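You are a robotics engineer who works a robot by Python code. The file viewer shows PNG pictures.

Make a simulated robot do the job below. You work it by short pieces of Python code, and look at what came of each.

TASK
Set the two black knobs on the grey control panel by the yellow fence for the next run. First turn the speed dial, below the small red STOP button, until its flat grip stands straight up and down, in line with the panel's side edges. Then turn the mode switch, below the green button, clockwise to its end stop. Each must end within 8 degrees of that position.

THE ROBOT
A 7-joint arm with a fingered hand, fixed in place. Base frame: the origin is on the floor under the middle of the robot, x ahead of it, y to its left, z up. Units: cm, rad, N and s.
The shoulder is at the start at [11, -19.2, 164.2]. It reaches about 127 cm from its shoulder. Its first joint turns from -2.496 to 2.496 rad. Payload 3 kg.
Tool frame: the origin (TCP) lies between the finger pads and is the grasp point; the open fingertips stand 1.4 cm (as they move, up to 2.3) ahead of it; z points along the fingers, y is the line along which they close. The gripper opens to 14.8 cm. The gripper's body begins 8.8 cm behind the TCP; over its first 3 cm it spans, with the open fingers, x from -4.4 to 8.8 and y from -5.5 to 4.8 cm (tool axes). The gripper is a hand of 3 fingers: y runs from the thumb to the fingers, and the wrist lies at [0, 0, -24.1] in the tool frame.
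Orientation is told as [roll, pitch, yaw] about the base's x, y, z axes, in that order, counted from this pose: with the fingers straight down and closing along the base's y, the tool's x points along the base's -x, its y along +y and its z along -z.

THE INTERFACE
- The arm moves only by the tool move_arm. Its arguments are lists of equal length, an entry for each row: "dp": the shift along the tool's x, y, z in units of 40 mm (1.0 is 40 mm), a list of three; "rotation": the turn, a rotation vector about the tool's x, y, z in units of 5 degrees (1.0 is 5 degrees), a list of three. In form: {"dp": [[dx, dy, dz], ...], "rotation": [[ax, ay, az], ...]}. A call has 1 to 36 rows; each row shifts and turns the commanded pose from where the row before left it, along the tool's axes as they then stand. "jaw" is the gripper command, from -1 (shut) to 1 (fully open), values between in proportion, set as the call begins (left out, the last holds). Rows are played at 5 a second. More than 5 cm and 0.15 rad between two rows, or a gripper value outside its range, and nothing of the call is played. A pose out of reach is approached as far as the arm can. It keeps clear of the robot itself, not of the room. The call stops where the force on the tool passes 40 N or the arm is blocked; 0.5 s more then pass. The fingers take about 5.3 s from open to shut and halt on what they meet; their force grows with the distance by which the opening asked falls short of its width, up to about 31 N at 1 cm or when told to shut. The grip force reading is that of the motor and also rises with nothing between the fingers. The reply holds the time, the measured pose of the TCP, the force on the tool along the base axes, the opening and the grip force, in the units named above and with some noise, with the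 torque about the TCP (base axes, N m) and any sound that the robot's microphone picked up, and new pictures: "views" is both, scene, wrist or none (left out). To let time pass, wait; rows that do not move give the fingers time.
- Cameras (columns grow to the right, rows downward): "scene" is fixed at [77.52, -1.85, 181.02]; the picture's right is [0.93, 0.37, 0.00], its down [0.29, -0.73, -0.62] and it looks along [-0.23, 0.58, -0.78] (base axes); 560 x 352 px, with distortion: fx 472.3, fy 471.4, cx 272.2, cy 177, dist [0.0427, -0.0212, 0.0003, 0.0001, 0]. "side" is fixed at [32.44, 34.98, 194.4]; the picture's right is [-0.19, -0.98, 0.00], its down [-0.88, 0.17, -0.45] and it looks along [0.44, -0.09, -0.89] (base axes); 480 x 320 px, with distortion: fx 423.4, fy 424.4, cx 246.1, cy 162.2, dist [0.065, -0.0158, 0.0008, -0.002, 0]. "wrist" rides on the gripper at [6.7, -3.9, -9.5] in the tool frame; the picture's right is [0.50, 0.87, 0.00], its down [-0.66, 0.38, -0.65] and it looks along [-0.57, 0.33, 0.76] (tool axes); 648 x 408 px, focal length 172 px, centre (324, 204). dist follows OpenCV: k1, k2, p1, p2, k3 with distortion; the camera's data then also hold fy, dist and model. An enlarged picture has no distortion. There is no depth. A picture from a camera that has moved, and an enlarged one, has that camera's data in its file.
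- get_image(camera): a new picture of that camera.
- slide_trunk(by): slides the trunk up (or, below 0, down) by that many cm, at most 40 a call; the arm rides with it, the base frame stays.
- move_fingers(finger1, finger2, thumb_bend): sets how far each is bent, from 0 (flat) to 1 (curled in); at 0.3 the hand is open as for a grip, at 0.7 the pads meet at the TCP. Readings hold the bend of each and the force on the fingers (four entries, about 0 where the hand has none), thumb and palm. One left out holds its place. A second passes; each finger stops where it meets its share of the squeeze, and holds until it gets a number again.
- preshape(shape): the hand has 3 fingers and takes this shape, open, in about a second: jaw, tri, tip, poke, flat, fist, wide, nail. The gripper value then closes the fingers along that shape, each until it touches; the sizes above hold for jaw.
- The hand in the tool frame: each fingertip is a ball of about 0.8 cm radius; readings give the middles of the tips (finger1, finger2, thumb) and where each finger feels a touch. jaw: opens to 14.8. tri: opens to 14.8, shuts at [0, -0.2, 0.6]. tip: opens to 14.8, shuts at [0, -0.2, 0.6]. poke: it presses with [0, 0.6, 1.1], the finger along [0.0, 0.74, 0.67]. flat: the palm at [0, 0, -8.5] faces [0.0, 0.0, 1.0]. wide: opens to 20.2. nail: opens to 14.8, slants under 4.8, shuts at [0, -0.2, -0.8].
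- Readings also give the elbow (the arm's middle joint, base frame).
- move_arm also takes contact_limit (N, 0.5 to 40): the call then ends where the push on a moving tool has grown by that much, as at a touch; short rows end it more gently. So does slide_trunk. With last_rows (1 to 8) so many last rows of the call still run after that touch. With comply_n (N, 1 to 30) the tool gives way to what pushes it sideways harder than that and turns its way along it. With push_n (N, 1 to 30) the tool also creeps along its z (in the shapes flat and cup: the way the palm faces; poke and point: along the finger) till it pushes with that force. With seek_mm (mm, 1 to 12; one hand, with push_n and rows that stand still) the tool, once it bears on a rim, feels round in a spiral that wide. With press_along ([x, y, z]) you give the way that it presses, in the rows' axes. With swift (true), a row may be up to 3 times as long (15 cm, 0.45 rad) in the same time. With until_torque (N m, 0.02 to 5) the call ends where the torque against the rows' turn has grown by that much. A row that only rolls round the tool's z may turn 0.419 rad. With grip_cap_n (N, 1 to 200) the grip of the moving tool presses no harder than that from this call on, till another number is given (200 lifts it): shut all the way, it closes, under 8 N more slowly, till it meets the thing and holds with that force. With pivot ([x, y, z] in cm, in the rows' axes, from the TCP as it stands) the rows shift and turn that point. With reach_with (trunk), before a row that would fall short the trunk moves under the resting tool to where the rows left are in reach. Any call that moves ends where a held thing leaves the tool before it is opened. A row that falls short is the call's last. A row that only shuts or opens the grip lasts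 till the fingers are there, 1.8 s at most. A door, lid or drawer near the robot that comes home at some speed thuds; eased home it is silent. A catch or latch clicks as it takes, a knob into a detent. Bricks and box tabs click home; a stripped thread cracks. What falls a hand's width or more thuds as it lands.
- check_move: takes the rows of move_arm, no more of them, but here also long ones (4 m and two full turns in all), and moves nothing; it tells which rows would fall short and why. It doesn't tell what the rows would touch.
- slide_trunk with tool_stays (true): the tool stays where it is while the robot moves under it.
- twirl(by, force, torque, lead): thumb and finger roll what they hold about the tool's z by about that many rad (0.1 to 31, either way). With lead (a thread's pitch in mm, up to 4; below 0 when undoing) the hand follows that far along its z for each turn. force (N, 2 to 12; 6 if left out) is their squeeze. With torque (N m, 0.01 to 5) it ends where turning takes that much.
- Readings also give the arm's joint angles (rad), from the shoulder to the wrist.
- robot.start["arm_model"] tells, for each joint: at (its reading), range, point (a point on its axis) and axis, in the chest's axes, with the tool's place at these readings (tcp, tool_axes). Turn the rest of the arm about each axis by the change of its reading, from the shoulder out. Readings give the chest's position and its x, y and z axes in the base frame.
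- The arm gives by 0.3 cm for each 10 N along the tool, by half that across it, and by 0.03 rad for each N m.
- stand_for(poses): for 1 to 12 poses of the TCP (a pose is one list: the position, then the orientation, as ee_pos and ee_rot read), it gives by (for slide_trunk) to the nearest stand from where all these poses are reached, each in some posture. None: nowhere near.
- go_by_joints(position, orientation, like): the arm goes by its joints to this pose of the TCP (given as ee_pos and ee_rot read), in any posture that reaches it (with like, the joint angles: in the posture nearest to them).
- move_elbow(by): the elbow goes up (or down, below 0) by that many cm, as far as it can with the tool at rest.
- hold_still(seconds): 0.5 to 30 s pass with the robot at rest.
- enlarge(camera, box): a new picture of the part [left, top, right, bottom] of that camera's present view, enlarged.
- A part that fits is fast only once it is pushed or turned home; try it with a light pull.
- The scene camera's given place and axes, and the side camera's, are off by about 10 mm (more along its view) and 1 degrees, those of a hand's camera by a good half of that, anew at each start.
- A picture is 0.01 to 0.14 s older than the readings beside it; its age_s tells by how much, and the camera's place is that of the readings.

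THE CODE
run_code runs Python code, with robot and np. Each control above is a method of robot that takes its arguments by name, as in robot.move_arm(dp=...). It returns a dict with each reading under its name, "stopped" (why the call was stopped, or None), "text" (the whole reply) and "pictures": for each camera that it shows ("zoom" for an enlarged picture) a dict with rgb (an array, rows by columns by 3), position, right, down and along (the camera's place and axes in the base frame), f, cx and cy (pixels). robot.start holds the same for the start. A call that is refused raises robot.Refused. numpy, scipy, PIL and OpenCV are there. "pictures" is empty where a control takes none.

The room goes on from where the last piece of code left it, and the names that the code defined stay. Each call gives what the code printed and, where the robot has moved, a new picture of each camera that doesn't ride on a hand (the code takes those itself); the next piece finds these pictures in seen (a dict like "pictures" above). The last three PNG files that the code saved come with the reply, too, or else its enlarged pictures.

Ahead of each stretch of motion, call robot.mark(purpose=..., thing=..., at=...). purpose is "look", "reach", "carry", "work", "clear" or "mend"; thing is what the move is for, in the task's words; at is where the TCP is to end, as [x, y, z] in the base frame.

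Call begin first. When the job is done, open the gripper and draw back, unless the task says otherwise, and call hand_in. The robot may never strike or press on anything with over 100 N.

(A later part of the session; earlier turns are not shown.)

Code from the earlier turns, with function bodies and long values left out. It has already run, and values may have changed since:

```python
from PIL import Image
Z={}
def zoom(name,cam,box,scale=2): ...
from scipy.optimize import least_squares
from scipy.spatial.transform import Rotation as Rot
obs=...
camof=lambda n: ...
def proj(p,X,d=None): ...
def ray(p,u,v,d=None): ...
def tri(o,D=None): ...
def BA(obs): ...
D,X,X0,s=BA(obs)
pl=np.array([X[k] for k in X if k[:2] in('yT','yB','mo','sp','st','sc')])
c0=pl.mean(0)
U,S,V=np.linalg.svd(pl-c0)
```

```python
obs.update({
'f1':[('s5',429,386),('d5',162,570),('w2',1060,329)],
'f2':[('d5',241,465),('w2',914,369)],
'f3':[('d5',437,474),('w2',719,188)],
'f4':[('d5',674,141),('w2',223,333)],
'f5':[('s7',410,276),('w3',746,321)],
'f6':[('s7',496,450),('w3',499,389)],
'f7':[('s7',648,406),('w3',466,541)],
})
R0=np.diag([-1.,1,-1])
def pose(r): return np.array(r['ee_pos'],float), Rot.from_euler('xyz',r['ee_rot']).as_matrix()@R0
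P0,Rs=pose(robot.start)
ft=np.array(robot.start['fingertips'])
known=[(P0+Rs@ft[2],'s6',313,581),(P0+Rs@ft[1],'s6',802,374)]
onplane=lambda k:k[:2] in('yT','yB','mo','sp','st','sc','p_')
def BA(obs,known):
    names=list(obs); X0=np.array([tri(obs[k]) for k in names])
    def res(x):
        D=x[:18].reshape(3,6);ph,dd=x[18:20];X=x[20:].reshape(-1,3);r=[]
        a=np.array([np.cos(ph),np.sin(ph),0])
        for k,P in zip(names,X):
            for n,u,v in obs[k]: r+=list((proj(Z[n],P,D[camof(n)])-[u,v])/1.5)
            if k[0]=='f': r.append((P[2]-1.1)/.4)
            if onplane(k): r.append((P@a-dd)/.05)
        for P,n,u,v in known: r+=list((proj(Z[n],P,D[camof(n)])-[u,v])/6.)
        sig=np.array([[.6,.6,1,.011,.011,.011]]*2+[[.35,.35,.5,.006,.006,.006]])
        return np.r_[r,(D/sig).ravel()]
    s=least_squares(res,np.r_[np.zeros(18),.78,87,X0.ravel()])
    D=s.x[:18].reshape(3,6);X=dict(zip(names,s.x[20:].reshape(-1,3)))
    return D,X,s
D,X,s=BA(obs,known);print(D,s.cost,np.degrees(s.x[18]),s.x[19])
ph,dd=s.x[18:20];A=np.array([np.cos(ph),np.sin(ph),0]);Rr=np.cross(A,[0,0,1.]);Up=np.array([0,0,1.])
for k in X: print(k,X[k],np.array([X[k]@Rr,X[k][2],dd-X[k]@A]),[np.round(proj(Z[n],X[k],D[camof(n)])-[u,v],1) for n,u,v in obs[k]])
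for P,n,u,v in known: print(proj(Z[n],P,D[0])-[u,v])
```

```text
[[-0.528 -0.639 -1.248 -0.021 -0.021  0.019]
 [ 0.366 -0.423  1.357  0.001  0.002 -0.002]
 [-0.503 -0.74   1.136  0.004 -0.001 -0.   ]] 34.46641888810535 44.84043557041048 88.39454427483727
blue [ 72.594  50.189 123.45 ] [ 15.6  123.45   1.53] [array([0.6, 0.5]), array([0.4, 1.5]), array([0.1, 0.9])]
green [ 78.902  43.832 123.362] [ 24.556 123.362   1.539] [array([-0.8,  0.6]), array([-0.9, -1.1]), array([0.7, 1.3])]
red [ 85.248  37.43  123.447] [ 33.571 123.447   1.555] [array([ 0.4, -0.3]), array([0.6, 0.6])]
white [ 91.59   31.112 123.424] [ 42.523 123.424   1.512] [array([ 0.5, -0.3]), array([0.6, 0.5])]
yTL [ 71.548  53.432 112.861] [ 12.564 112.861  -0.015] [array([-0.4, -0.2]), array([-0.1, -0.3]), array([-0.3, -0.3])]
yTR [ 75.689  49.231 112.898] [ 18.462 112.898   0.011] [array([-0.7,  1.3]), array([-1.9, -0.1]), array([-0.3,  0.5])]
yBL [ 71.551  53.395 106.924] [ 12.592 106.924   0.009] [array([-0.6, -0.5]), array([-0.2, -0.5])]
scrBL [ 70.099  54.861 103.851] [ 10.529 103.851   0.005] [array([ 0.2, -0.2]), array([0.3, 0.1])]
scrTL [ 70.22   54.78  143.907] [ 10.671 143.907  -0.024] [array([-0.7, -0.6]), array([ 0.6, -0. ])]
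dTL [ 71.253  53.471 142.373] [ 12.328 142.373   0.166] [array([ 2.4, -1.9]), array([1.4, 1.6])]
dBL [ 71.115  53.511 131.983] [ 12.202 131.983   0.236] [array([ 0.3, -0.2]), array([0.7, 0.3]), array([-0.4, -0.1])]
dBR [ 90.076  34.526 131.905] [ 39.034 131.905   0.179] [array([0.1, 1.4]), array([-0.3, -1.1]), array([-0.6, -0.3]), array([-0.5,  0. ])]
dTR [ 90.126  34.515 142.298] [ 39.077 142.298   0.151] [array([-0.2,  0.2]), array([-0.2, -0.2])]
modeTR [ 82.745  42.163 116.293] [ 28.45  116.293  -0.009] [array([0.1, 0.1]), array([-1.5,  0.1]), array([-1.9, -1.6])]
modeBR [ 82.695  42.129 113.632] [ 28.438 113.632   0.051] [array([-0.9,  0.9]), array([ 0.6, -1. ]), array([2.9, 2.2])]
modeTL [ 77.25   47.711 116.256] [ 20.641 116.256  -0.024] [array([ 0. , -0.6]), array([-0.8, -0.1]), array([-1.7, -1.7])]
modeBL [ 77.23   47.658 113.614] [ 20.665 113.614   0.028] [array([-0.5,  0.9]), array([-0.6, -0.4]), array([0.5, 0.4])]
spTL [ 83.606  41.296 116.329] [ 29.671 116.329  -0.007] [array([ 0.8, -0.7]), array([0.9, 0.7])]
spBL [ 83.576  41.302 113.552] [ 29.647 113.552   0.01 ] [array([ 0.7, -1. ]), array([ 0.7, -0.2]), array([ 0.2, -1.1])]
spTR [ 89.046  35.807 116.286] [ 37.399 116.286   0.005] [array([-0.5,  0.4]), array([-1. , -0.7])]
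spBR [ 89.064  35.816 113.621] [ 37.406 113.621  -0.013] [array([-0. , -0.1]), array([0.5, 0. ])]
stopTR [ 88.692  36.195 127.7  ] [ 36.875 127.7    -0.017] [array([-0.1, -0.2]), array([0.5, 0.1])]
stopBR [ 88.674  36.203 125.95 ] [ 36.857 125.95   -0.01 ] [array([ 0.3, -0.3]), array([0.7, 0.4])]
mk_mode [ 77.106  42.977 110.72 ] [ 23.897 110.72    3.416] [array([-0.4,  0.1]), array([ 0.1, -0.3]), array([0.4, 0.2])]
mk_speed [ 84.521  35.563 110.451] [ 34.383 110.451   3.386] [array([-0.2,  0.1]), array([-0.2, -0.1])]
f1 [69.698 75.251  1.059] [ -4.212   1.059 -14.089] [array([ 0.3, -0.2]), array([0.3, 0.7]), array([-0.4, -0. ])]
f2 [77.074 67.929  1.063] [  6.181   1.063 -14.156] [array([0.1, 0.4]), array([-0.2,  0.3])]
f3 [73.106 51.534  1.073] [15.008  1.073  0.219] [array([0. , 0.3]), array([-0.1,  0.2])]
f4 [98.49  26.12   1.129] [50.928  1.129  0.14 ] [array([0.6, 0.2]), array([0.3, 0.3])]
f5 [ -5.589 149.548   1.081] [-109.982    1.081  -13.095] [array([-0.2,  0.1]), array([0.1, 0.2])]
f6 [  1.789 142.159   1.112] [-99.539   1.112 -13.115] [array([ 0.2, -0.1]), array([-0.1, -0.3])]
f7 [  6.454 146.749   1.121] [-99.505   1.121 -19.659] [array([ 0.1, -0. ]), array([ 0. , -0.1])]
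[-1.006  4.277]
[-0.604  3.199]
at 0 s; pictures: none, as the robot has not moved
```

```python
def PP(r,z,h): return Rr*r+Up*z+A*(dd-h)
def RT(th):
    th=np.radians(th); x=-(np.cos(th)*Up+np.sin(th)*Rr); return np.array([x,np.cross(A,x),A]).T
def rows(P,R,poses):
    dp=[];ro=[]
    for p,r in poses:
        dp.append((R.T@(p-P)/4).tolist()); ro.append((np.degrees(Rot.from_matrix(R.T@r).as_rotvec())/5).tolist()); P,R=p,r
    return dict(dp=dp,rotation=ro)
def slerp(Ra,Rb,t): return Ra@Rot.from_rotvec(t*Rot.from_matrix(Ra.T@Rb).as_rotvec()).as_matrix()
def bez(C,t):
    C=[np.array(c,float) for c in C]
    while len(C)>1: C=[(1-t)*a+t*b for a,b in zip(C,C[1:])]
    return C[0]
ease=lambda t:(lambda t:t*t*(3-2*t))(min(max(t,0),1))
def eul(R): return Rot.from_matrix(R@R0.T).as_euler('xyz')
pre=PP(33.53,110.2,9.5)
N=22
path1=[(bez([P0,PP(30,111,21),pre],ease(i/N)),slerp(Rs,RT(65),ease(i/(N-2)))) for i in range(1,N+1)]
r1=rows(P0,Rs,path1)
print(np.linalg.norm(r1['dp'],axis=1).max()*4,np.radians(np.linalg.norm(r1['rotation'],axis=1).max()*5))
full=path1+[(PP(33.53,110.1,2.8),RT(65)),(PP(33.53,110.1,2.8),RT(0)),(PP(33.53,110.1,7),RT(0)),(PP(24.55,110.1,7),RT(-45)),(PP(24.55,110.1,2.8),RT(-45)),(PP(24.55,110.1,2.8),RT(60)),(PP(24.55,110.1,2.8),RT(100))]
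c=robot.check_move(**rows(P0,Rs,full));print(c)
print(robot.stand_for(poses=[list(p)+list(eul(r)) for p,r in full[-8:]])['text'])
```

```text
4.515051379967198 0.11986496409624077
{'stopped': None, 'text': 'would fall short: row 4, 5, 6, 7, 8, 9, 10, 11, 12, 13, 14, 15, 16, 17, 18, 19, 20, 21, 22, 23, 24, 25, 26 (row 4: joint 3, 6 at its end (1 is at the shoulder); short by 0.8 cm and 0.017 rad; another posture of the arm reaches the last pose; with reach_with the robot looks for a place from which the rows are in reach)\nfingertips at the last pose, as now bent (base frame): [[74.0, 47.7, 115.5], [83.9, 37.8, 113.1], [77.5, 44.3, 102.2]]', 'would fall short': 'row 4, 5, 6, 7, 8, 9, 10, 11, 12, 13, 14, 15, 16, 17, 18, 19, 20, 21, 22, 23, 24, 25, 26 (row 4: joint 3, 6 at its end (1 is at the shoulder); short by 0.8 cm and 0.017 rad; another posture of the arm reaches the last pose; with reach_with the robot looks for a place from which the rows are in reach)', 'fingertips at the last pose, as now bent (base frame)': [[74.0, 47.7, 115.5], [83.9, 37.8, 113.1], [77.5, 44.3, 102.2]], 'pictures': {}}
solution.py:74: UserWarning: Gimbal lock detected. Setting third angle to zero since it is not possible to uniquely determine all angles.
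by: -10.0
at 0 s; pictures: scene, side
```

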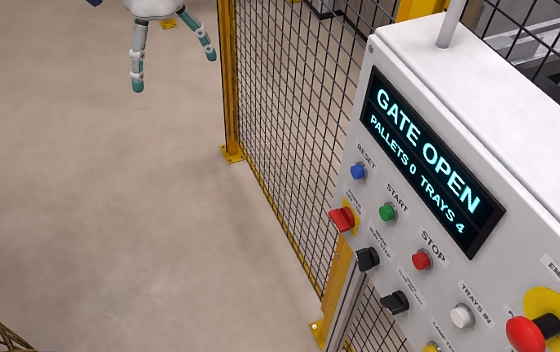

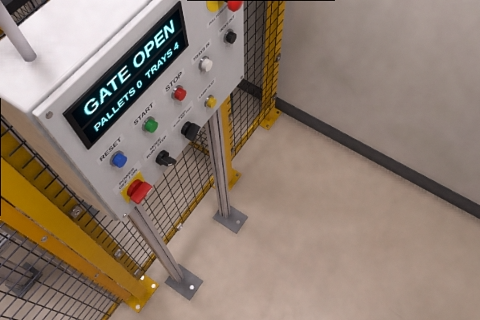

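```python
M=robot.start['arm_model'];q0=np.array(M['at']);rng=np.array(M['range']);pts=np.array(M['point']);axs=np.array(M['axis'])
ch=np.array(robot.start['chest position']);CA=np.array(robot.start['chest axes']).T
def fk(q,dz=0,all=False):
    R=np.eye(3);t=np.zeros(3);J=[]
    for i in range(7):
        J.append(R@pts[i]+t)
        Ri=Rot.from_rotvec(axs[i]*(q[i]-q0[i])).as_matrix(); t=t+R@(pts[i]-Ri@pts[i]);R=R@Ri
    p=CA@(R@np.array(M['tcp'])+t)+ch+[0,0,dz];Rt=CA@R@np.array(M['tool_axes']).T
    if all: return p,Rt,np.array(J)@CA.T+ch+[0,0,dz]
    return p,Rt
print(fk(q0,all=True)); print(np.linalg.norm(axs,axis=1))
mid=rng.mean(1);half=(rng[:,1]-rng[:,0])/2
def ik(p,R,qi,dz=0,w=0.3,wq=0):
    def f(q):
        a,b=fk(q,dz);return np.r_[a-p,30*Rot.from_matrix(R.T@b).as_rotvec(),w*((q-mid)/half)**3,wq*(q-qi)*np.linalg.norm(axs,axis=1)]
    s=least_squares(f,np.clip(qi,rng[:,0]+1e-4,rng[:,1]-1e-4),bounds=(rng[:,0],rng[:,1]),max_nfev=60);return s.x,np.linalg.norm(s.fun[:6])
rs=np.random.RandomState(0)
for dz in (0,-10,-22,-35):
    sol=[]
    for k in range(10):
        q,e=ik(PP(33.53,110.1,2.8),RT(65),q0 if k==0 else mid+half*rs.uniform(-.9,.9,7),dz)
        if e<.3 and not any(np.abs(q-x).max()<.15 for x in sol): sol.append(q);print(dz,k,q,round(e,2),fk(q,dz,True)[2][[2,3,5]].round(0).tolist())
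```

```text
(array([ 35.598,  54.537, 132.588]), array([[-1.   , -0.001,  0.   ],
       [-0.002,  1.   , -0.   ],
       [ 0.   , -0.   , -1.   ]]), array([[ 10.854, -19.302, 164.194],
       [  7.025,  -8.15 , 146.075],
       [  5.297,   7.003, 149.12 ],
       [ 21.241,  33.052, 157.456],
       [ 25.143,  38.886, 161.189],
       [ 35.601,  54.541, 156.658],
       [ 35.598,  54.535, 150.658]]))
[1. 3. 2. 4. 1. 3. 1.]
0 0 [-1.072  0.212  0.175  0.231 -1.055 -0.028  0.898] 0.0 [[24.0, -3.0, 134.0], [43.0, 11.0, 113.0], [67.0, 20.0, 110.0]]
0 1 [-0.564  0.235 -0.191  0.211 -1.43  -0.012  0.705] 0.0 [[31.0, -10.0, 135.0], [43.0, 11.0, 115.0], [67.0, 20.0, 110.0]]
0 3 [-0.225  0.234 -0.242 -0.     2.823 -0.251  2.568] 0.01 [[33.0, -18.0, 134.0], [50.0, 1.0, 116.0], [67.0, 20.0, 110.0]]
0 5 [-0.551  0.218 -0.001  0.325  0.557 -0.149 -0.95 ] 0.0 [[31.0, -11.0, 134.0], [50.0, 1.0, 112.0], [67.0, 20.0, 110.0]]
-10 0 [-0.975  0.204  0.31   0.414  0.264 -0.24  -0.133] 0.01 [[25.0, -4.0, 124.0], [50.0, 1.0, 105.0], [67.0, 20.0, 110.0]]
-10 4 [-0.133  0.427 -0.349 -0.027  0.08   0.113 -0.695] 0.0 [[37.0, -19.0, 132.0], [59.0, 4.0, 129.0], [67.0, 20.0, 110.0]]
-10 7 [-0.139  0.228 -0.319  0.077  2.676 -0.139  2.646] 0.0 [[32.0, -20.0, 124.0], [49.0, 2.0, 107.0], [67.0, 20.0, 110.0]]
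-10 9 [-0.316  0.223 -0.235  0.384  0.221 -0.253 -0.966] 0.0 [[32.0, -16.0, 124.0], [47.0, 4.0, 105.0], [67.0, 20.0, 110.0]]
-22 0 [-0.937  0.25   0.337  0.468  0.356 -0.346 -0.123] 0.0 [[27.0, -3.0, 113.0], [54.0, 1.0, 98.0], [67.0, 20.0, 110.0]]
-22 8 [-1.354  0.221  0.442  0.185 -1.806  0.02   2.028] 0.0 [[19.0, 1.0, 112.0], [46.0, 11.0, 99.0], [67.0, 20.0, 110.0]]
-35 1 [ 0.159  0.488 -0.462  0.017  1.358 -0.007 -1.881] 0.0 [[37.0, -27.0, 109.0], [60.0, -5.0, 112.0], [67.0, 20.0, 110.0]]
-35 2 [ 0.163  0.552 -0.628 -0.205 -2.711 -0.272  2.486] 0.02 [[37.0, -27.0, 112.0], [51.0, 1.0, 117.0], [67.0, 20.0, 110.0]]
-35 5 [-0.08   0.327 -0.427  0.136  2.665  0.04   2.744] 0.0 [[35.0, -21.0, 103.0], [53.0, 5.0, 95.0], [67.0, 20.0, 110.0]]
-35 6 [-0.903  0.646  0.162 -0.204 -0.404  0.159 -0.19 ] 0.01 [[30.0, -1.0, 117.0], [54.0, 13.0, 131.0], [67.0, 20.0, 110.0]]
-35 8 [-1.363  0.297  0.496  0.174 -2.03   0.092  2.182] 0.0 [[19.0, 3.0, 102.0], [48.0, 13.0, 94.0], [67.0, 20.0, 110.0]]
at 0 s; pictures: none, as the robot has not moved
```

```python
tail=[(PP(33.53,110.1,2.8),RT(65)),(PP(33.53,110.1,2.8),RT(0)),(PP(33.53,110.1,7),RT(0)),(PP(24.55,110.1,7),RT(-45)),(PP(24.55,110.1,2.8),RT(-45)),(PP(24.55,110.1,2.8),RT(60)),(PP(24.55,110.1,14),RT(60))]
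print(P0@Rr,P0[2],dd-P0@A)
def mk(C,N=24,nr=22,lag=0):
    return [(bez([P0]+C+[pre],ease((i-lag)/(N-lag))),slerp(Rs,RT(65),ease(i/nr))) for i in range(1,N+1)]
var={'straight':mk([]),'straight_fastrot':mk([],N=26,nr=19),'high':mk([PP(15,130,20)]),'high2':mk([PP(15,130,20)],N=26,nr=20),'high3':mk([PP(10,133,22),PP(33,112,17)],N=26,nr=22),'high4':mk([PP(20,133,22),PP(33,115,17)],N=26,nr=24)}
for k,p in var.items():
    c=robot.check_move(**rows(P0,Rs,p+tail));print(k,len(p),c['text'].split('\n')[0])
    q=q0.copy();E=[]
    for a,b in p+tail: q,e=ik(a,b,q,0,w=.1,wq=.3);E.append(e)
    print('   ',np.max(E).round(2),q)
```

```text
-13.627413502718145 132.44 24.41079945456331
straight 24 would fall short: row 6, 7, 8, 9, 10, 11, 12, 13, 14, 15, 16, 17, 18, 19, 20, 21, 22, 23, 24, 25, 26 (row 6: joint 3, 6 at its end (1 is at the shoulder); short by 2.1 cm and 0.07 rad; another posture of the arm reaches the last pose; with reach_with the robot looks for a place from which the rows are in reach)
    3.18 [-1.276  0.394  0.323 -0.165 -0.133  0.336 -0.221]
straight_fastrot 26 would fall short: row 5, 6, 7, 8, 9, 10, 11, 12, 13, 14, 15, 16, 17, 18, 19, 20, 21, 22, 23, 24, 25, 26, 27, 28 (row 5: joint 3, 6 at its end (1 is at the shoulder); short by 0.7 cm and 0.035 rad; another posture of the arm reaches the last pose; with reach_with the robot looks for a place from which the rows are in reach)
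    4.39 [-1.22   0.4    0.289 -0.173 -0.124  0.344 -0.259]
high 24 would fall short: row 5, 6, 7, 8, 9, 10, 11, 12, 13, 14, 15, 16, 17, 18, 19, 20, 21, 22, 23, 24, 25, 26, 27, 28 (row 5: joint 3, 6 at its end (1 is at the shoulder); short by 0.4 cm and 0.017 rad; another posture of the arm reaches the last pose; with reach_with the robot looks for a place from which the rows are in reach)
    6.89 [-1.236  0.399  0.299 -0.171 -0.127  0.342 -0.248]
high2 26 would fall short: row 5, 6, 7, 8, 9, 10, 11, 12, 13, 14, 15, 16, 17, 18, 19, 20, 21, 22, 23, 24, 25, 26, 27, 28 (row 5: joint 3, 6 at its end (1 is at the shoulder); short by 0.8 cm and 0.035 rad; another posture of the arm reaches the last pose; with reach_with the robot looks for a place from which the rows are in reach)
    6.98 [-1.183  0.404  0.266 -0.178 -0.118  0.349 -0.284]
high3 26 would fall short: row 6, 7, 8, 9, 10, 11, 12, 13, 14, 15, 16, 17, 18, 19, 20, 21, 22, 23, 24, 25, 26, 27, 28, 29, 30 (row 6: joint 3, 6 at its end (1 is at the shoulder); short by 2.8 cm and 0.105 rad; another posture of the arm reaches the last pose; with reach_with the robot looks for a place from which the rows are in reach)
    7.75 [-1.16   0.406  0.252 -0.181 -0.113  0.352 -0.299]
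high4 26 would fall short: row 5, 6, 7, 8, 9, 10, 11, 12, 13, 14, 15, 16, 17, 18, 19, 20, 21, 22, 23, 24, 25, 26, 27, 28, 29, 30 (row 5: joint 3, 6 at its end (1 is at the shoulder); short by 1.2 cm and 0.035 rad; another posture of the arm reaches the last pose; with reach_with the robot looks for a place from which the rows are in reach)
    7.65 [ 0.251  0.182 -0.59   0.061 -0.38   0.075 -1.067]
at 0 s; pictures: scene, side
```

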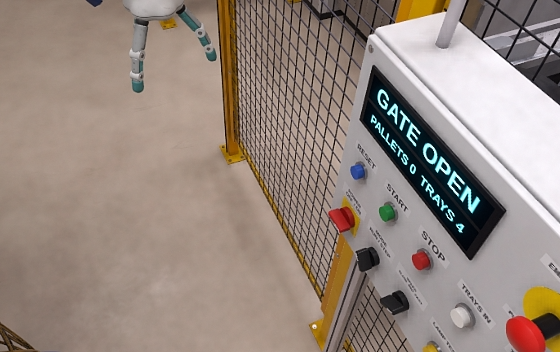

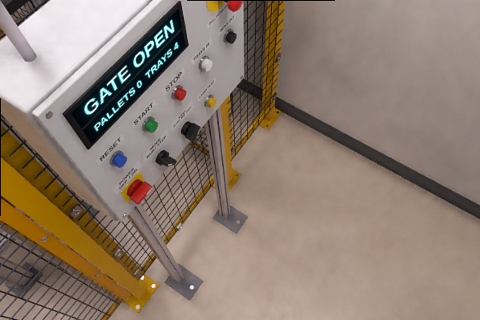

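```python
def pc(P): return np.array([P@Rr,P[2],dd-P@A])
cands=[]
for dz in (0,-12,-22):
    sol=[]
    for k in range(16):
        qi=np.array([-1,.2,.2,.3,0,-.2,0])+half*rs.uniform(-.35,.35,7)
        q,e=ik(pre,RT(65),qi,dz,w=.3,wq=.05)
        if e<.2 and not any(np.abs(q-x).max()<.25 for x in sol):
            sol.append(q)
            tr=[fk(q0+(q-q0)*t,dz*t) for t in np.linspace(0,1,7)]
            qq=q.copy();Q=[];E=[];prev=(pre,RT(65))
            for a,b in tail:
                for t in (.34,.67,1):
                    qq,e=ik(prev[0]+(a-prev[0])*t,slerp(prev[1],b,t),qq,dz,w=.03,wq=.3);Q.append(qq);E.append(e)
                prev=(a,b)
            Q=np.array(Q)
            print(dz,q,'margin',np.abs((Q-mid)/half).max().round(2),'err',max(E).round(2),'j6',Q[:,5].min().round(2),Q[:,5].max().round(2));print('     ',[pc(t[0]).round(0).tolist() for t in tr[1:-1]])
            cands.append((dz,q))
```

```text
0 [-1.052  0.121  0.31   0.419 -0.034 -0.184  0.166] margin 0.69 err 0.03 j6 -0.26 -0.09
      [[-4.0, 128.0, 12.0], [6.0, 124.0, 3.0], [16.0, 121.0, -2.0], [24.0, 118.0, -3.0], [30.0, 114.0, 1.0]]
0 [-0.482  0.158 -0.057  0.424  0.406 -0.222 -0.866] margin 0.66 err 0.01 j6 -0.25 -0.14
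      [[-7.0, 128.0, 11.0], [0.0, 123.0, 1.0], [8.0, 116.0, -4.0], [16.0, 111.0, -3.0], [24.0, 108.0, 1.0]]
0 [-1.274  0.112  0.309  0.28  -1.158 -0.08   1.305] margin 0.69 err 0.01 j6 -0.23 -0.02
      [[-0.0, 126.0, 13.0], [13.0, 124.0, 5.0], [23.0, 124.0, 1.0], [30.0, 122.0, 0.0], [33.0, 118.0, 3.0]]
0 [-0.738  0.151  0.119  0.444  0.244 -0.216 -0.415] margin 0.69 err 0.01 j6 -0.26 -0.11
      [[-6.0, 129.0, 11.0], [3.0, 125.0, 1.0], [11.0, 120.0, -4.0], [19.0, 115.0, -4.0], [27.0, 111.0, 1.0]]
0 [-0.916  0.137  0.234  0.436  0.106 -0.201 -0.096] margin 0.69 err 0.02 j6 -0.26 -0.09
      [[-5.0, 128.0, 11.0], [5.0, 125.0, 2.0], [14.0, 121.0, -3.0], [22.0, 117.0, -4.0], [29.0, 113.0, 1.0]]
0 [-0.964  0.154  0.395  0.271  1.72  -0.063 -1.454] margin 0.98 err 0.01 j6 -0.1 0.02
      [[-12.0, 126.0, 13.0], [-8.0, 120.0, 5.0], [-1.0, 117.0, -1.0], [8.0, 114.0, -1.0], [20.0, 112.0, 2.0]]
-12 [-0.934  0.161  0.327  0.507  0.199 -0.316  0.024] margin 0.84 err 0.0 j6 -0.39 -0.21
      [[-4.0, 128.0, 11.0], [7.0, 125.0, 2.0], [17.0, 122.0, -2.0], [25.0, 118.0, -3.0], [30.0, 114.0, 1.0]]
-12 [-1.459  0.069  0.494  0.217 -1.7   -0.072  2.257] margin 1.0 err 0.62 j6 -0.16 -0.01
      [[5.0, 124.0, 15.0], [22.0, 123.0, 10.0], [34.0, 126.0, 7.0], [37.0, 128.0, 6.0], [35.0, 123.0, 6.0]]
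-12 [-0.291  0.171 -0.281  0.477  0.199 -0.342 -1.031] margin 0.79 err 0.0 j6 -0.37 -0.28
      [[-8.0, 128.0, 11.0], [-2.0, 120.0, 2.0], [4.0, 112.0, -2.0], [11.0, 106.0, -1.0], [20.0, 106.0, 2.0]]
-12 [-1.227  0.111  0.619  0.212  2.509 -0.078 -1.834] margin 1.0 err 3.1 j6 -0.12 0.02
      [[-15.0, 122.0, 16.0], [-13.0, 115.0, 9.0], [-6.0, 112.0, 4.0], [4.0, 112.0, 2.0], [18.0, 112.0, 4.0]]
-12 [-0.932  0.169  0.173  0.27  -2.546  0.014  2.411] margin 1.0 err 0.76 j6 -0.16 0.01
      [[9.0, 129.0, 11.0], [27.0, 134.0, 5.0], [35.0, 140.0, 3.0], [35.0, 139.0, 3.0], [33.0, 128.0, 4.0]]
-22 [-0.887  0.214  0.354  0.547  0.334 -0.405  0.021] margin 0.93 err 0.0 j6 -0.49 -0.31
      [[-4.0, 128.0, 12.0], [7.0, 126.0, 3.0], [17.0, 123.0, -2.0], [26.0, 120.0, -2.0], [31.0, 116.0, 2.0]]
-22 [-1.148  0.168  0.413  0.269 -2.467  0.049  2.739] margin 1.0 err 1.09 j6 -0.03 0.12
      [[10.0, 128.0, 12.0], [31.0, 133.0, 7.0], [39.0, 141.0, 7.0], [37.0, 141.0, 7.0], [33.0, 130.0, 7.0]]
-22 [-0.277  0.209 -0.372  0.513  0.009 -0.421 -1.019] margin 0.88 err 0.0 j6 -0.46 -0.35
      [[-9.0, 128.0, 11.0], [-4.0, 120.0, 2.0], [2.0, 113.0, -1.0], [8.0, 107.0, -1.0], [18.0, 107.0, 2.0]]
at 0 s; pictures: none, as the robot has not moved
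```

```python
def mk(C,N=26,nr=24,rl=0):
    return [(bez([P0]+C+[pre],ease(i/N)),slerp(Rs,RT(65),ease((i-rl)/(nr-rl)))) for i in range(1,N+1)]
var={'low1':mk([PP(-5,110,20)]),'low2':mk([PP(-10,112,20),PP(20,108,15)]),'low3':mk([PP(-10,105,20),PP(20,100,15)]),
'low4':mk([PP(-10,112,20),PP(20,108,15)],nr=26,rl=5),'low5':mk([PP(-5,115,17),PP(20,108,13)],nr=26,rl=8),'low6':mk([PP(-10,100,20),PP(20,95,15)],nr=26,rl=5),'str':mk([],nr=26,rl=6)}
for k,p in var.items():
    c=robot.check_move(**rows(P0,Rs,p+tail));print(k,len(p),c['text'].split('\n')[0])
    q=q0.copy();E=[];Q=[]
    for a,b in p: q,e=ik(a,b,q,0,w=.1,wq=.3);E.append(e);Q.append(q)
    print('   ',np.max(E).round(2));print(np.array(Q)[[5,10,15,20,25]])
```

```text
low1 26 would fall short: row 5 (row 5: the arm would meet the robot's body; short by 0.6 cm and 0.017 rad; another posture of the arm reaches the last pose; with reach_with the robot looks for a place from which the rows are in reach)
    0.01
[[-2.095  0.603  0.579  0.043 -0.212 -0.529 -0.638]
 [-1.984  0.623  0.625 -0.126 -0.268 -0.163 -0.605]
 [-1.608  0.488  0.453 -0.205 -0.333  0.17  -0.181]
 [-1.357  0.389  0.383 -0.13  -0.239  0.27  -0.013]
 [-1.206  0.372  0.339 -0.09  -0.272  0.267  0.041]]
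low2 26 would fall short: row 5 (row 5: the arm would meet the robot's body; short by 0.5 cm and 0.017 rad; another posture of the arm reaches the last pose; with reach_with the robot looks for a place from which the rows are in reach)
    1.62
[[-2.07   0.588  0.57   0.039 -0.17  -0.52  -0.632]
 [-1.882  0.591  0.613 -0.137 -0.006 -0.142 -0.844]
 [-1.381  0.478  0.343 -0.218 -0.298  0.2   -0.225]
 [-1.206  0.399  0.313 -0.138 -0.257  0.283 -0.069]
 [-1.127  0.386  0.294 -0.106 -0.267  0.28  -0.026]]
low3 26 every row is in reach
    7.58
[[-2.061  0.572  0.571  0.031 -0.125 -0.503 -0.629]
 [-1.836  0.529  0.628 -0.153  0.55  -0.118 -1.329]
 [-2.461 -0.211  0.628  0.156  0.086 -0.142  1.61 ]
 [-1.497  0.053  0.405  0.286 -0.92  -0.133  1.321]
 [-1.32   0.1    0.35   0.292 -0.956 -0.094  1.185]]
low4 26 every row is in reach
    4.73
[[-1.804  0.572  0.401  0.041 -0.108 -0.608 -0.592]
 [-1.879  0.551  0.574 -0.024 -0.012 -0.401 -0.793]
 [-1.544  0.499  0.628 -0.165  1.086 -0.162 -1.989]
 [-1.612  0.311  0.628 -0.29   2.689 -0.478 -2.982]
 [-1.438  0.304  0.529 -0.277  2.862 -0.543 -3.002]]
low5 26 would fall short: row 13, 14, 15, 16, 17, 18, 19, 20, 21, 22, 23, 24, 25, 26, 27, 28, 29, 30, 31, 32, 33 (row 13: joint 2, 3 at its end (1 is at the shoulder); short by 2.8 cm and 0.087 rad; another posture of the arm reaches the last pose; with reach_with the robot looks for a place from which the rows are in reach)
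    2.97
[[-1.754  0.574  0.382  0.045 -0.107 -0.62  -0.606]
 [-1.659  0.538  0.437  0.013 -0.013 -0.512 -0.768]
 [-1.571  0.513  0.628 -0.114  0.653 -0.212 -1.571]
 [-1.568  0.329  0.628 -0.281  2.59  -0.448 -3.002]
 [-1.438  0.304  0.529 -0.277  2.862 -0.543 -3.002]]
low6 26 would fall short: row 11, 12, 13, 14, 15, 16, 17, 18, 19, 20, 21, 22, 23, 24, 25, 26, 27, 28, 29, 30, 31, 32, 33 (row 11: joint 2, 3 at its end (1 is at the shoulder); short by 3.6 cm and 0.087 rad; another posture of the arm reaches the last pose; with reach_with the robot looks for a place from which the rows are in reach)
    1.0
[[-1.802  0.547  0.407  0.038 -0.052 -0.588 -0.592]
 [-1.812  0.48   0.533 -0.03   0.187 -0.361 -0.812]
 [-1.675  0.374  0.628 -0.289  2.319 -0.291 -3.002]
 [-1.628  0.264  0.587 -0.267  2.819 -0.471 -2.887]
 [-1.438  0.304  0.529 -0.277  2.862 -0.543 -3.002]]
str 26 would fall short: row 11, 12 (row 11: joint 3, 6 at its end (1 is at the shoulder); short by 1.7 cm and 0.052 rad; another posture of the arm reaches the last pose; with reach_with the robot looks for a place from which the rows are in reach)
    5.77
[[-1.794  0.602  0.415  0.04  -0.182 -0.629 -0.651]
 [-1.841  0.613  0.572 -0.002 -0.184 -0.478 -0.844]
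 [-1.486  0.594  0.628 -0.183  0.68  -0.132 -1.814]
 [-1.59   0.328  0.628 -0.287  2.659 -0.469 -3.002]
 [-1.438  0.304  0.529 -0.277  2.862 -0.543 -3.002]]
at 0 s; pictures: scene, side
```

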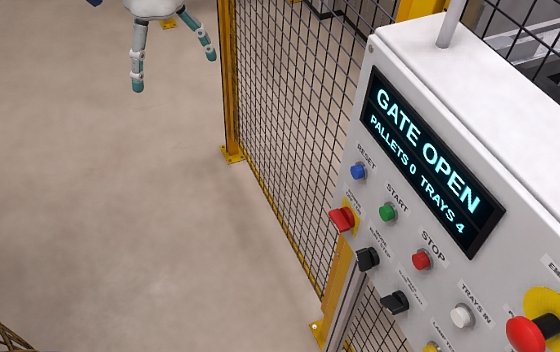

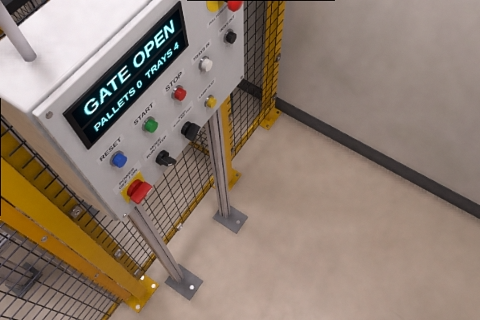

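```python
import time,itertools
t0=time.time();out=[]
for c1,c2,rl,nr in [((-5,116,17),(15,108,14),0,24),((-5,116,17),(15,108,14),1,24),((-7,116,16),(12,108,14),0,24),((-7,116,16),(12,108,14),2,24),((-7,116,16),(12,108,14),2,26),((-6,114,18),(10,108,15),2,24),((-4,114,18),(10,109,15),1,24),((-6,114,18),(8,108,16),2,22)]:
    p=mk([PP(*c1),PP(*c2)],nr=nr,rl=rl)
    c=robot.check_move(**rows(P0,Rs,p+tail))
    q=q0.copy();E=[];Q=[]
    for a,b in p: q,e=ik(a,b,q,0,w=.1,wq=.3);E.append(e);Q.append(q)
    Q=np.array(Q);r=rows(P0,Rs,p)
    print(c1,c2,rl,nr,c['text'].split('\n')[0][:90],'| err',np.max(E).round(2),'max',Q.max(0)[1:3],'min',Q.min(0)[[0,3]],'trav',np.abs(np.diff(Q,axis=0)).sum(0)[[4,6]],'step',(np.linalg.norm(r['dp'],axis=1).max()*4).round(1),np.radians(np.linalg.norm(r['rotation'],axis=1).max()*5).round(3))
print(time.time()-t0)
```

```text
(-5, 116, 17) (15, 108, 14) 0 24 would fall short: row 6 (row 6: the arm would meet the robot's body; short by 1.9 cm and 0 | err 3.63 max [0.607 0.628] min [-2.079 -0.226] trav [1.413 1.982] step 3.3 0.1
(-5, 116, 17) (15, 108, 14) 1 24 every row is in reach | err 5.45 max [0.598 0.628] min [-2.045 -0.221] trav [1.513 2.051] step 3.3 0.105
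(-7, 116, 16) (12, 108, 14) 0 24 every row is in reach | err 3.13 max [0.596 0.628] min [-2.084 -0.219] trav [1.391 1.959] step 3.3 0.1
(-7, 116, 16) (12, 108, 14) 2 24 every row is in reach | err 6.67 max [0.593 0.628] min [-2.009 -0.206] trav [1.699 2.241] step 3.3 0.109
(-7, 116, 16) (12, 108, 14) 2 26 every row is in reach | err 6.79 max [0.593 0.628] min [-1.969 -0.297] trav [3.029 2.541] step 3.3 0.1
(-6, 114, 18) (10, 108, 15) 2 24 every row is in reach | err 4.41 max [0.593 0.628] min [-2.026 -0.223] trav [1.5   2.093] step 3.2 0.109
(-4, 114, 18) (10, 109, 15) 1 24 every row is in reach | err 2.7 max [0.597 0.628] min [-2.057 -0.229] trav [1.311 1.861] step 3.1 0.105
(-6, 114, 18) (8, 108, 16) 2 22 every row is in reach | err 0.78 max [0.593 0.628] min [-2.059 -0.224] trav [1.223 1.807] step 3.2 0.12
9.84586238861084
at 0 s; pictures: scene, side
```

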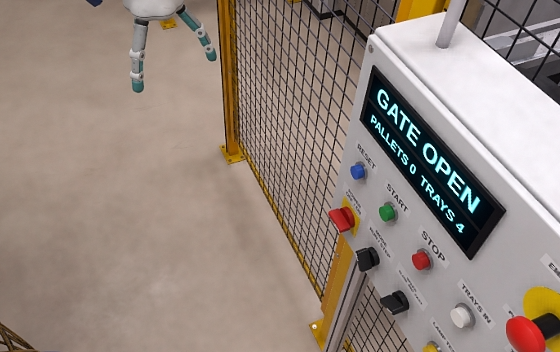

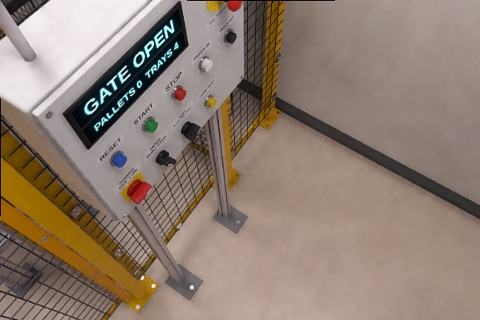

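```python
pa=mk([PP(-8,117,19),PP(3,107,17),PP(28,109,15)],nr=22,rl=2)
pb=mk([PP(-6,114,18),PP(8,108,16)],nr=22,rl=2)
ca=robot.check_move(**rows(P0,Rs,pa+tail))['text'];print(ca)
q=q0.copy();E=[]
for a,b in pa: q,e=ik(a,b,q,0,w=.1,wq=.3);E.append(e)
print(max(E))
p=pa if ca.startswith('every') and max(E)<1.5 else pb
robot.mark(purpose='reach',thing='speed dial',at=pre.tolist())
r=robot.move_arm(**rows(P0,Rs,p),jaw=-0.32,views='wrist');print(r['text']);cmd=p[-1]
P,R=pose(r);print(pc(P),np.degrees(Rot.from_matrix(cmd[1].T@R).as_rotvec()))
im=Image.fromarray(r['pictures']['wrist']['rgb']);im.resize((1296,816),Image.LANCZOS).save('w.png')
```

```text
every row is in reach
fingertips at the last pose, as now bent (base frame): [[64.7, 41.2, 110.2], [73.4, 32.5, 117.4], [73.4, 32.5, 103.1]]
2.0462719220498604
clock: 7.5
ee_pos: [79.62, 31.91, 110.23]
ee_rot: [1.572, -0.434, -0.788]
wrist_force: [0.6, -1.2, 0.2]
wrist_torque: [-0.02, 0.0, 0.0]
grip_width: 5.08
finger_force: 0.0
shape: jaw
bend: [0.57, 0.57, 0.56]
finger forces: [0.1, 0.0, 0.0, 0.0, 0.0, 0.0]
fingertips: [[2.77, 1.55, 0.6], [-2.79, 1.71, 0.69], [-0.01, -3.32, 0.56]]
joint angles: [-1.052, 0.099, 0.36, 0.304, -0.335, -0.014, 0.583]
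elbow: [41.59, -7.28, 109.54]
joints allow a turn about the tool's z of: [5.411, -5.236]
trunk travel left (down, up): [-75.9, 13.1]
chest position: [0.13, -0.09, 155.64]
chest axes: [[1.0, 0.0, -0.0013], [0.0, 1.0, 0.0005], [0.0013, -0.0005, 1.0]]
[ 33.516 110.23    9.437] [-0.073  0.009  0.134]
at 8 s; pictures: scene, side, w.png
```

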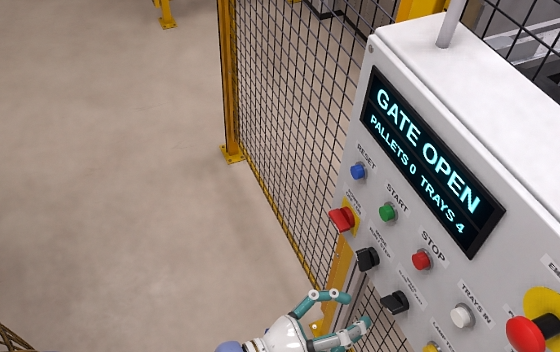

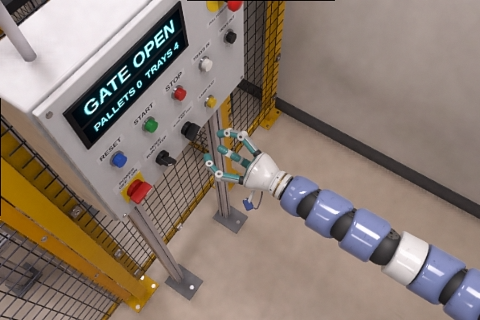

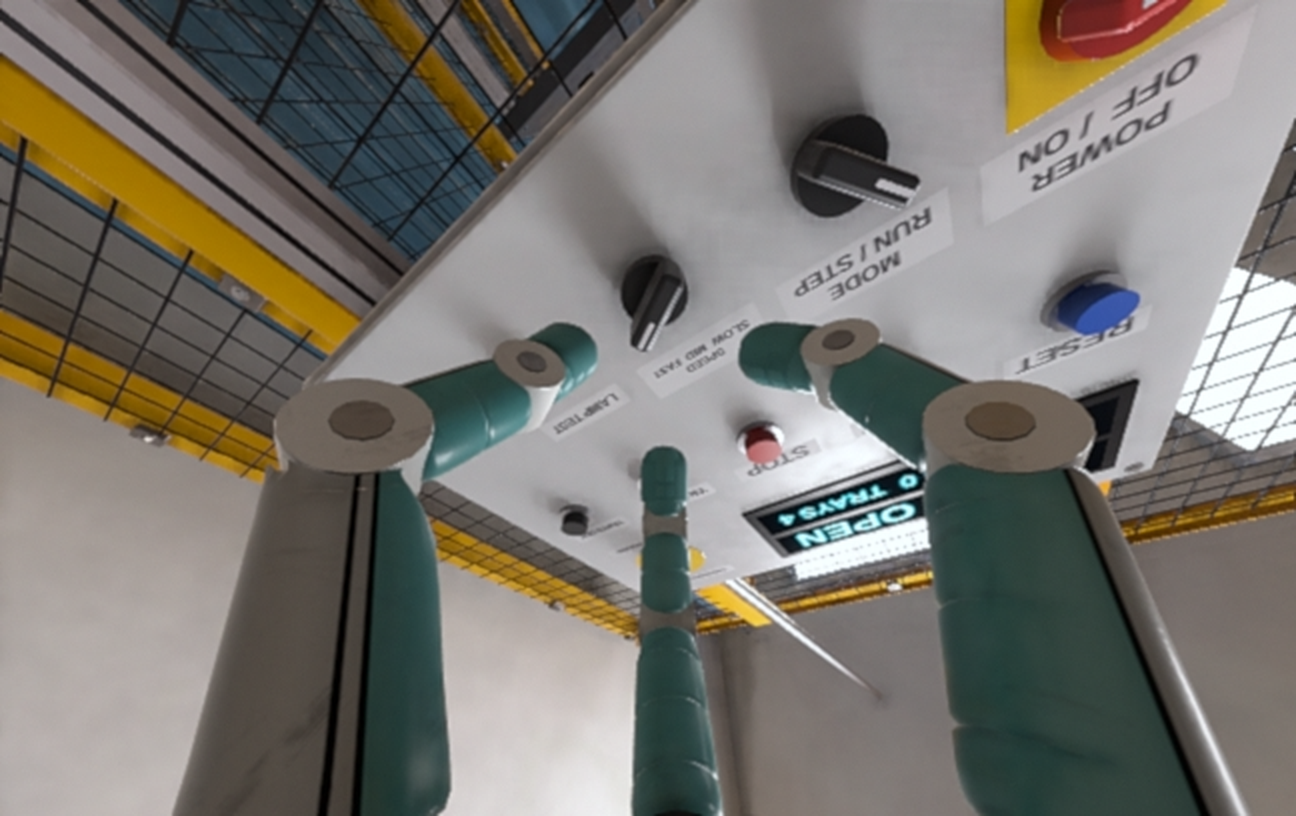

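```python
rA=r;PA,RA=pose(r);ftA=np.array(r['fingertips'])
zoom('s8','scene',[320,275,425,350])
zoom('d6','side',[175,112,255,182])
zoom('w4','wrist',[255,115,415,260])
```

```text
s8 2213.5 -187.4 -457.5 (350, 560, 3)
d6 1941.2 382.1 229.5 (320, 480, 3)
w4 483.1 293.0 250.4 (408, 648, 3)
at 8 s; pictures: s8.png, d6.png, w4.png
```

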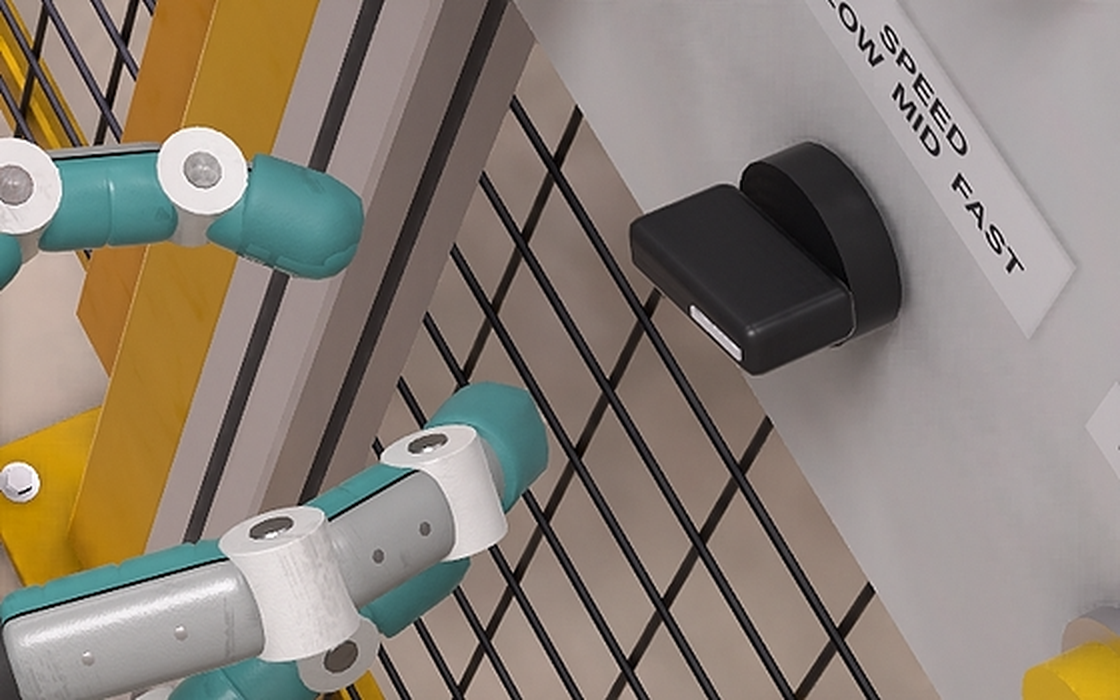

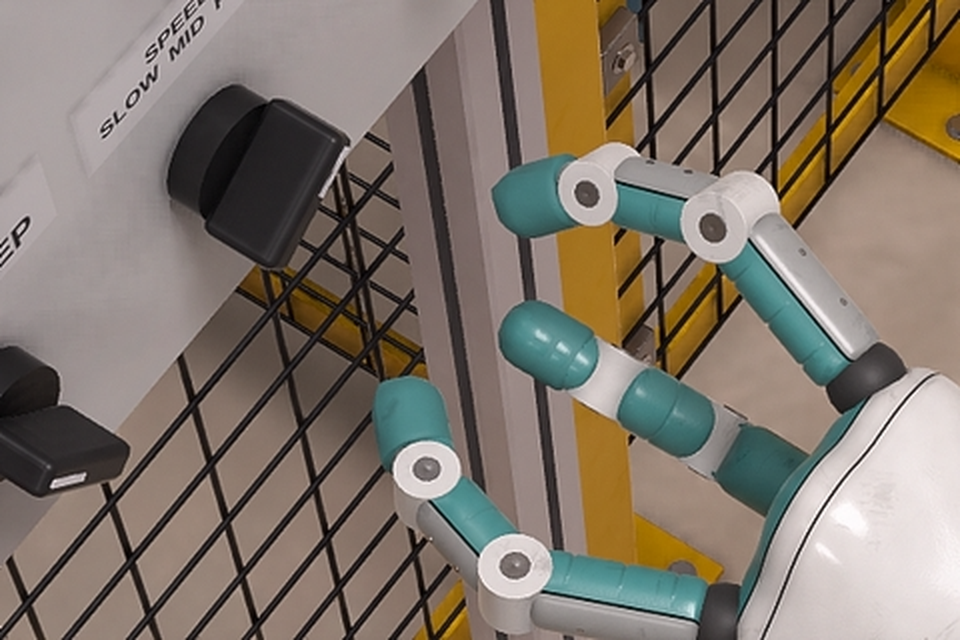

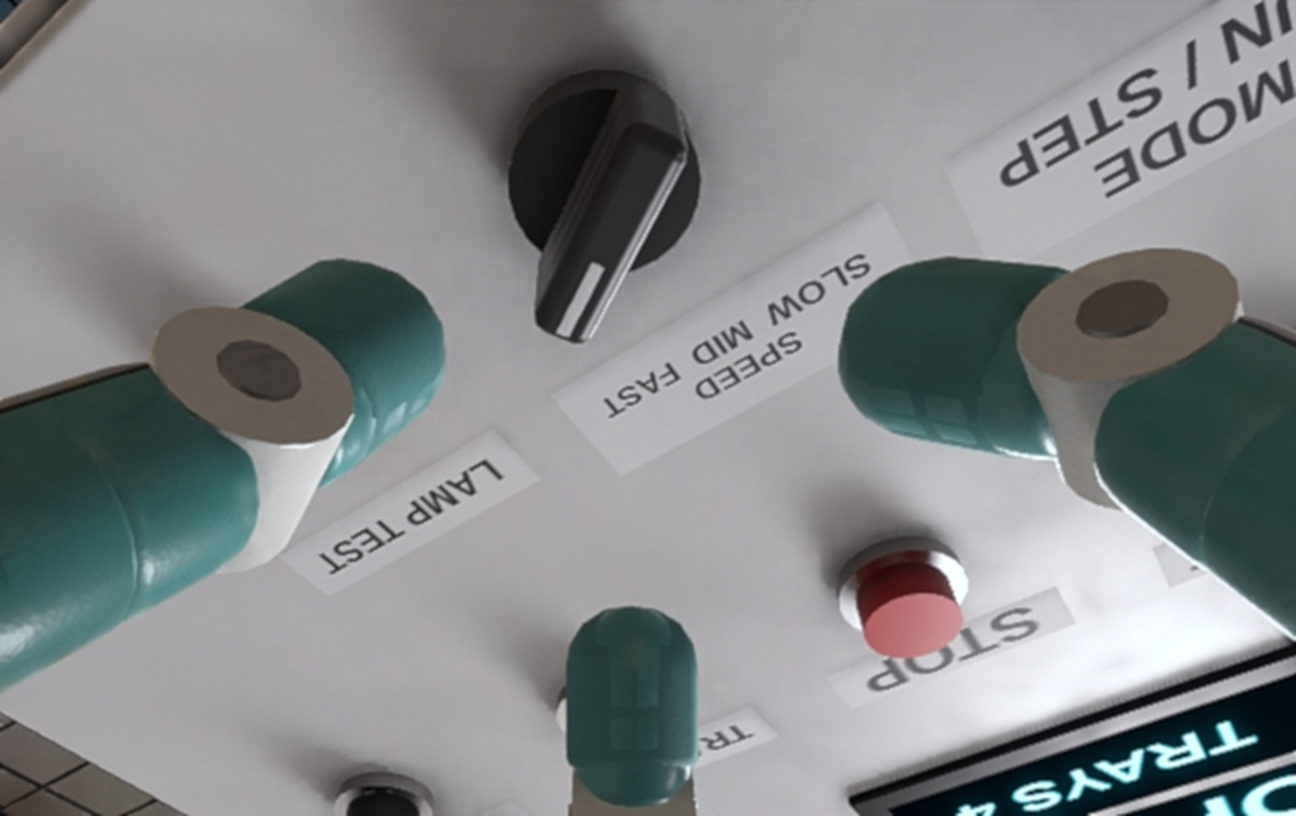

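```python
zoom('w5','wrist',[375,30,590,180])
```

```text
w5 467.0 -107.1 473.3 (408, 648, 3)
at 8 s; pictures: w5.png
```

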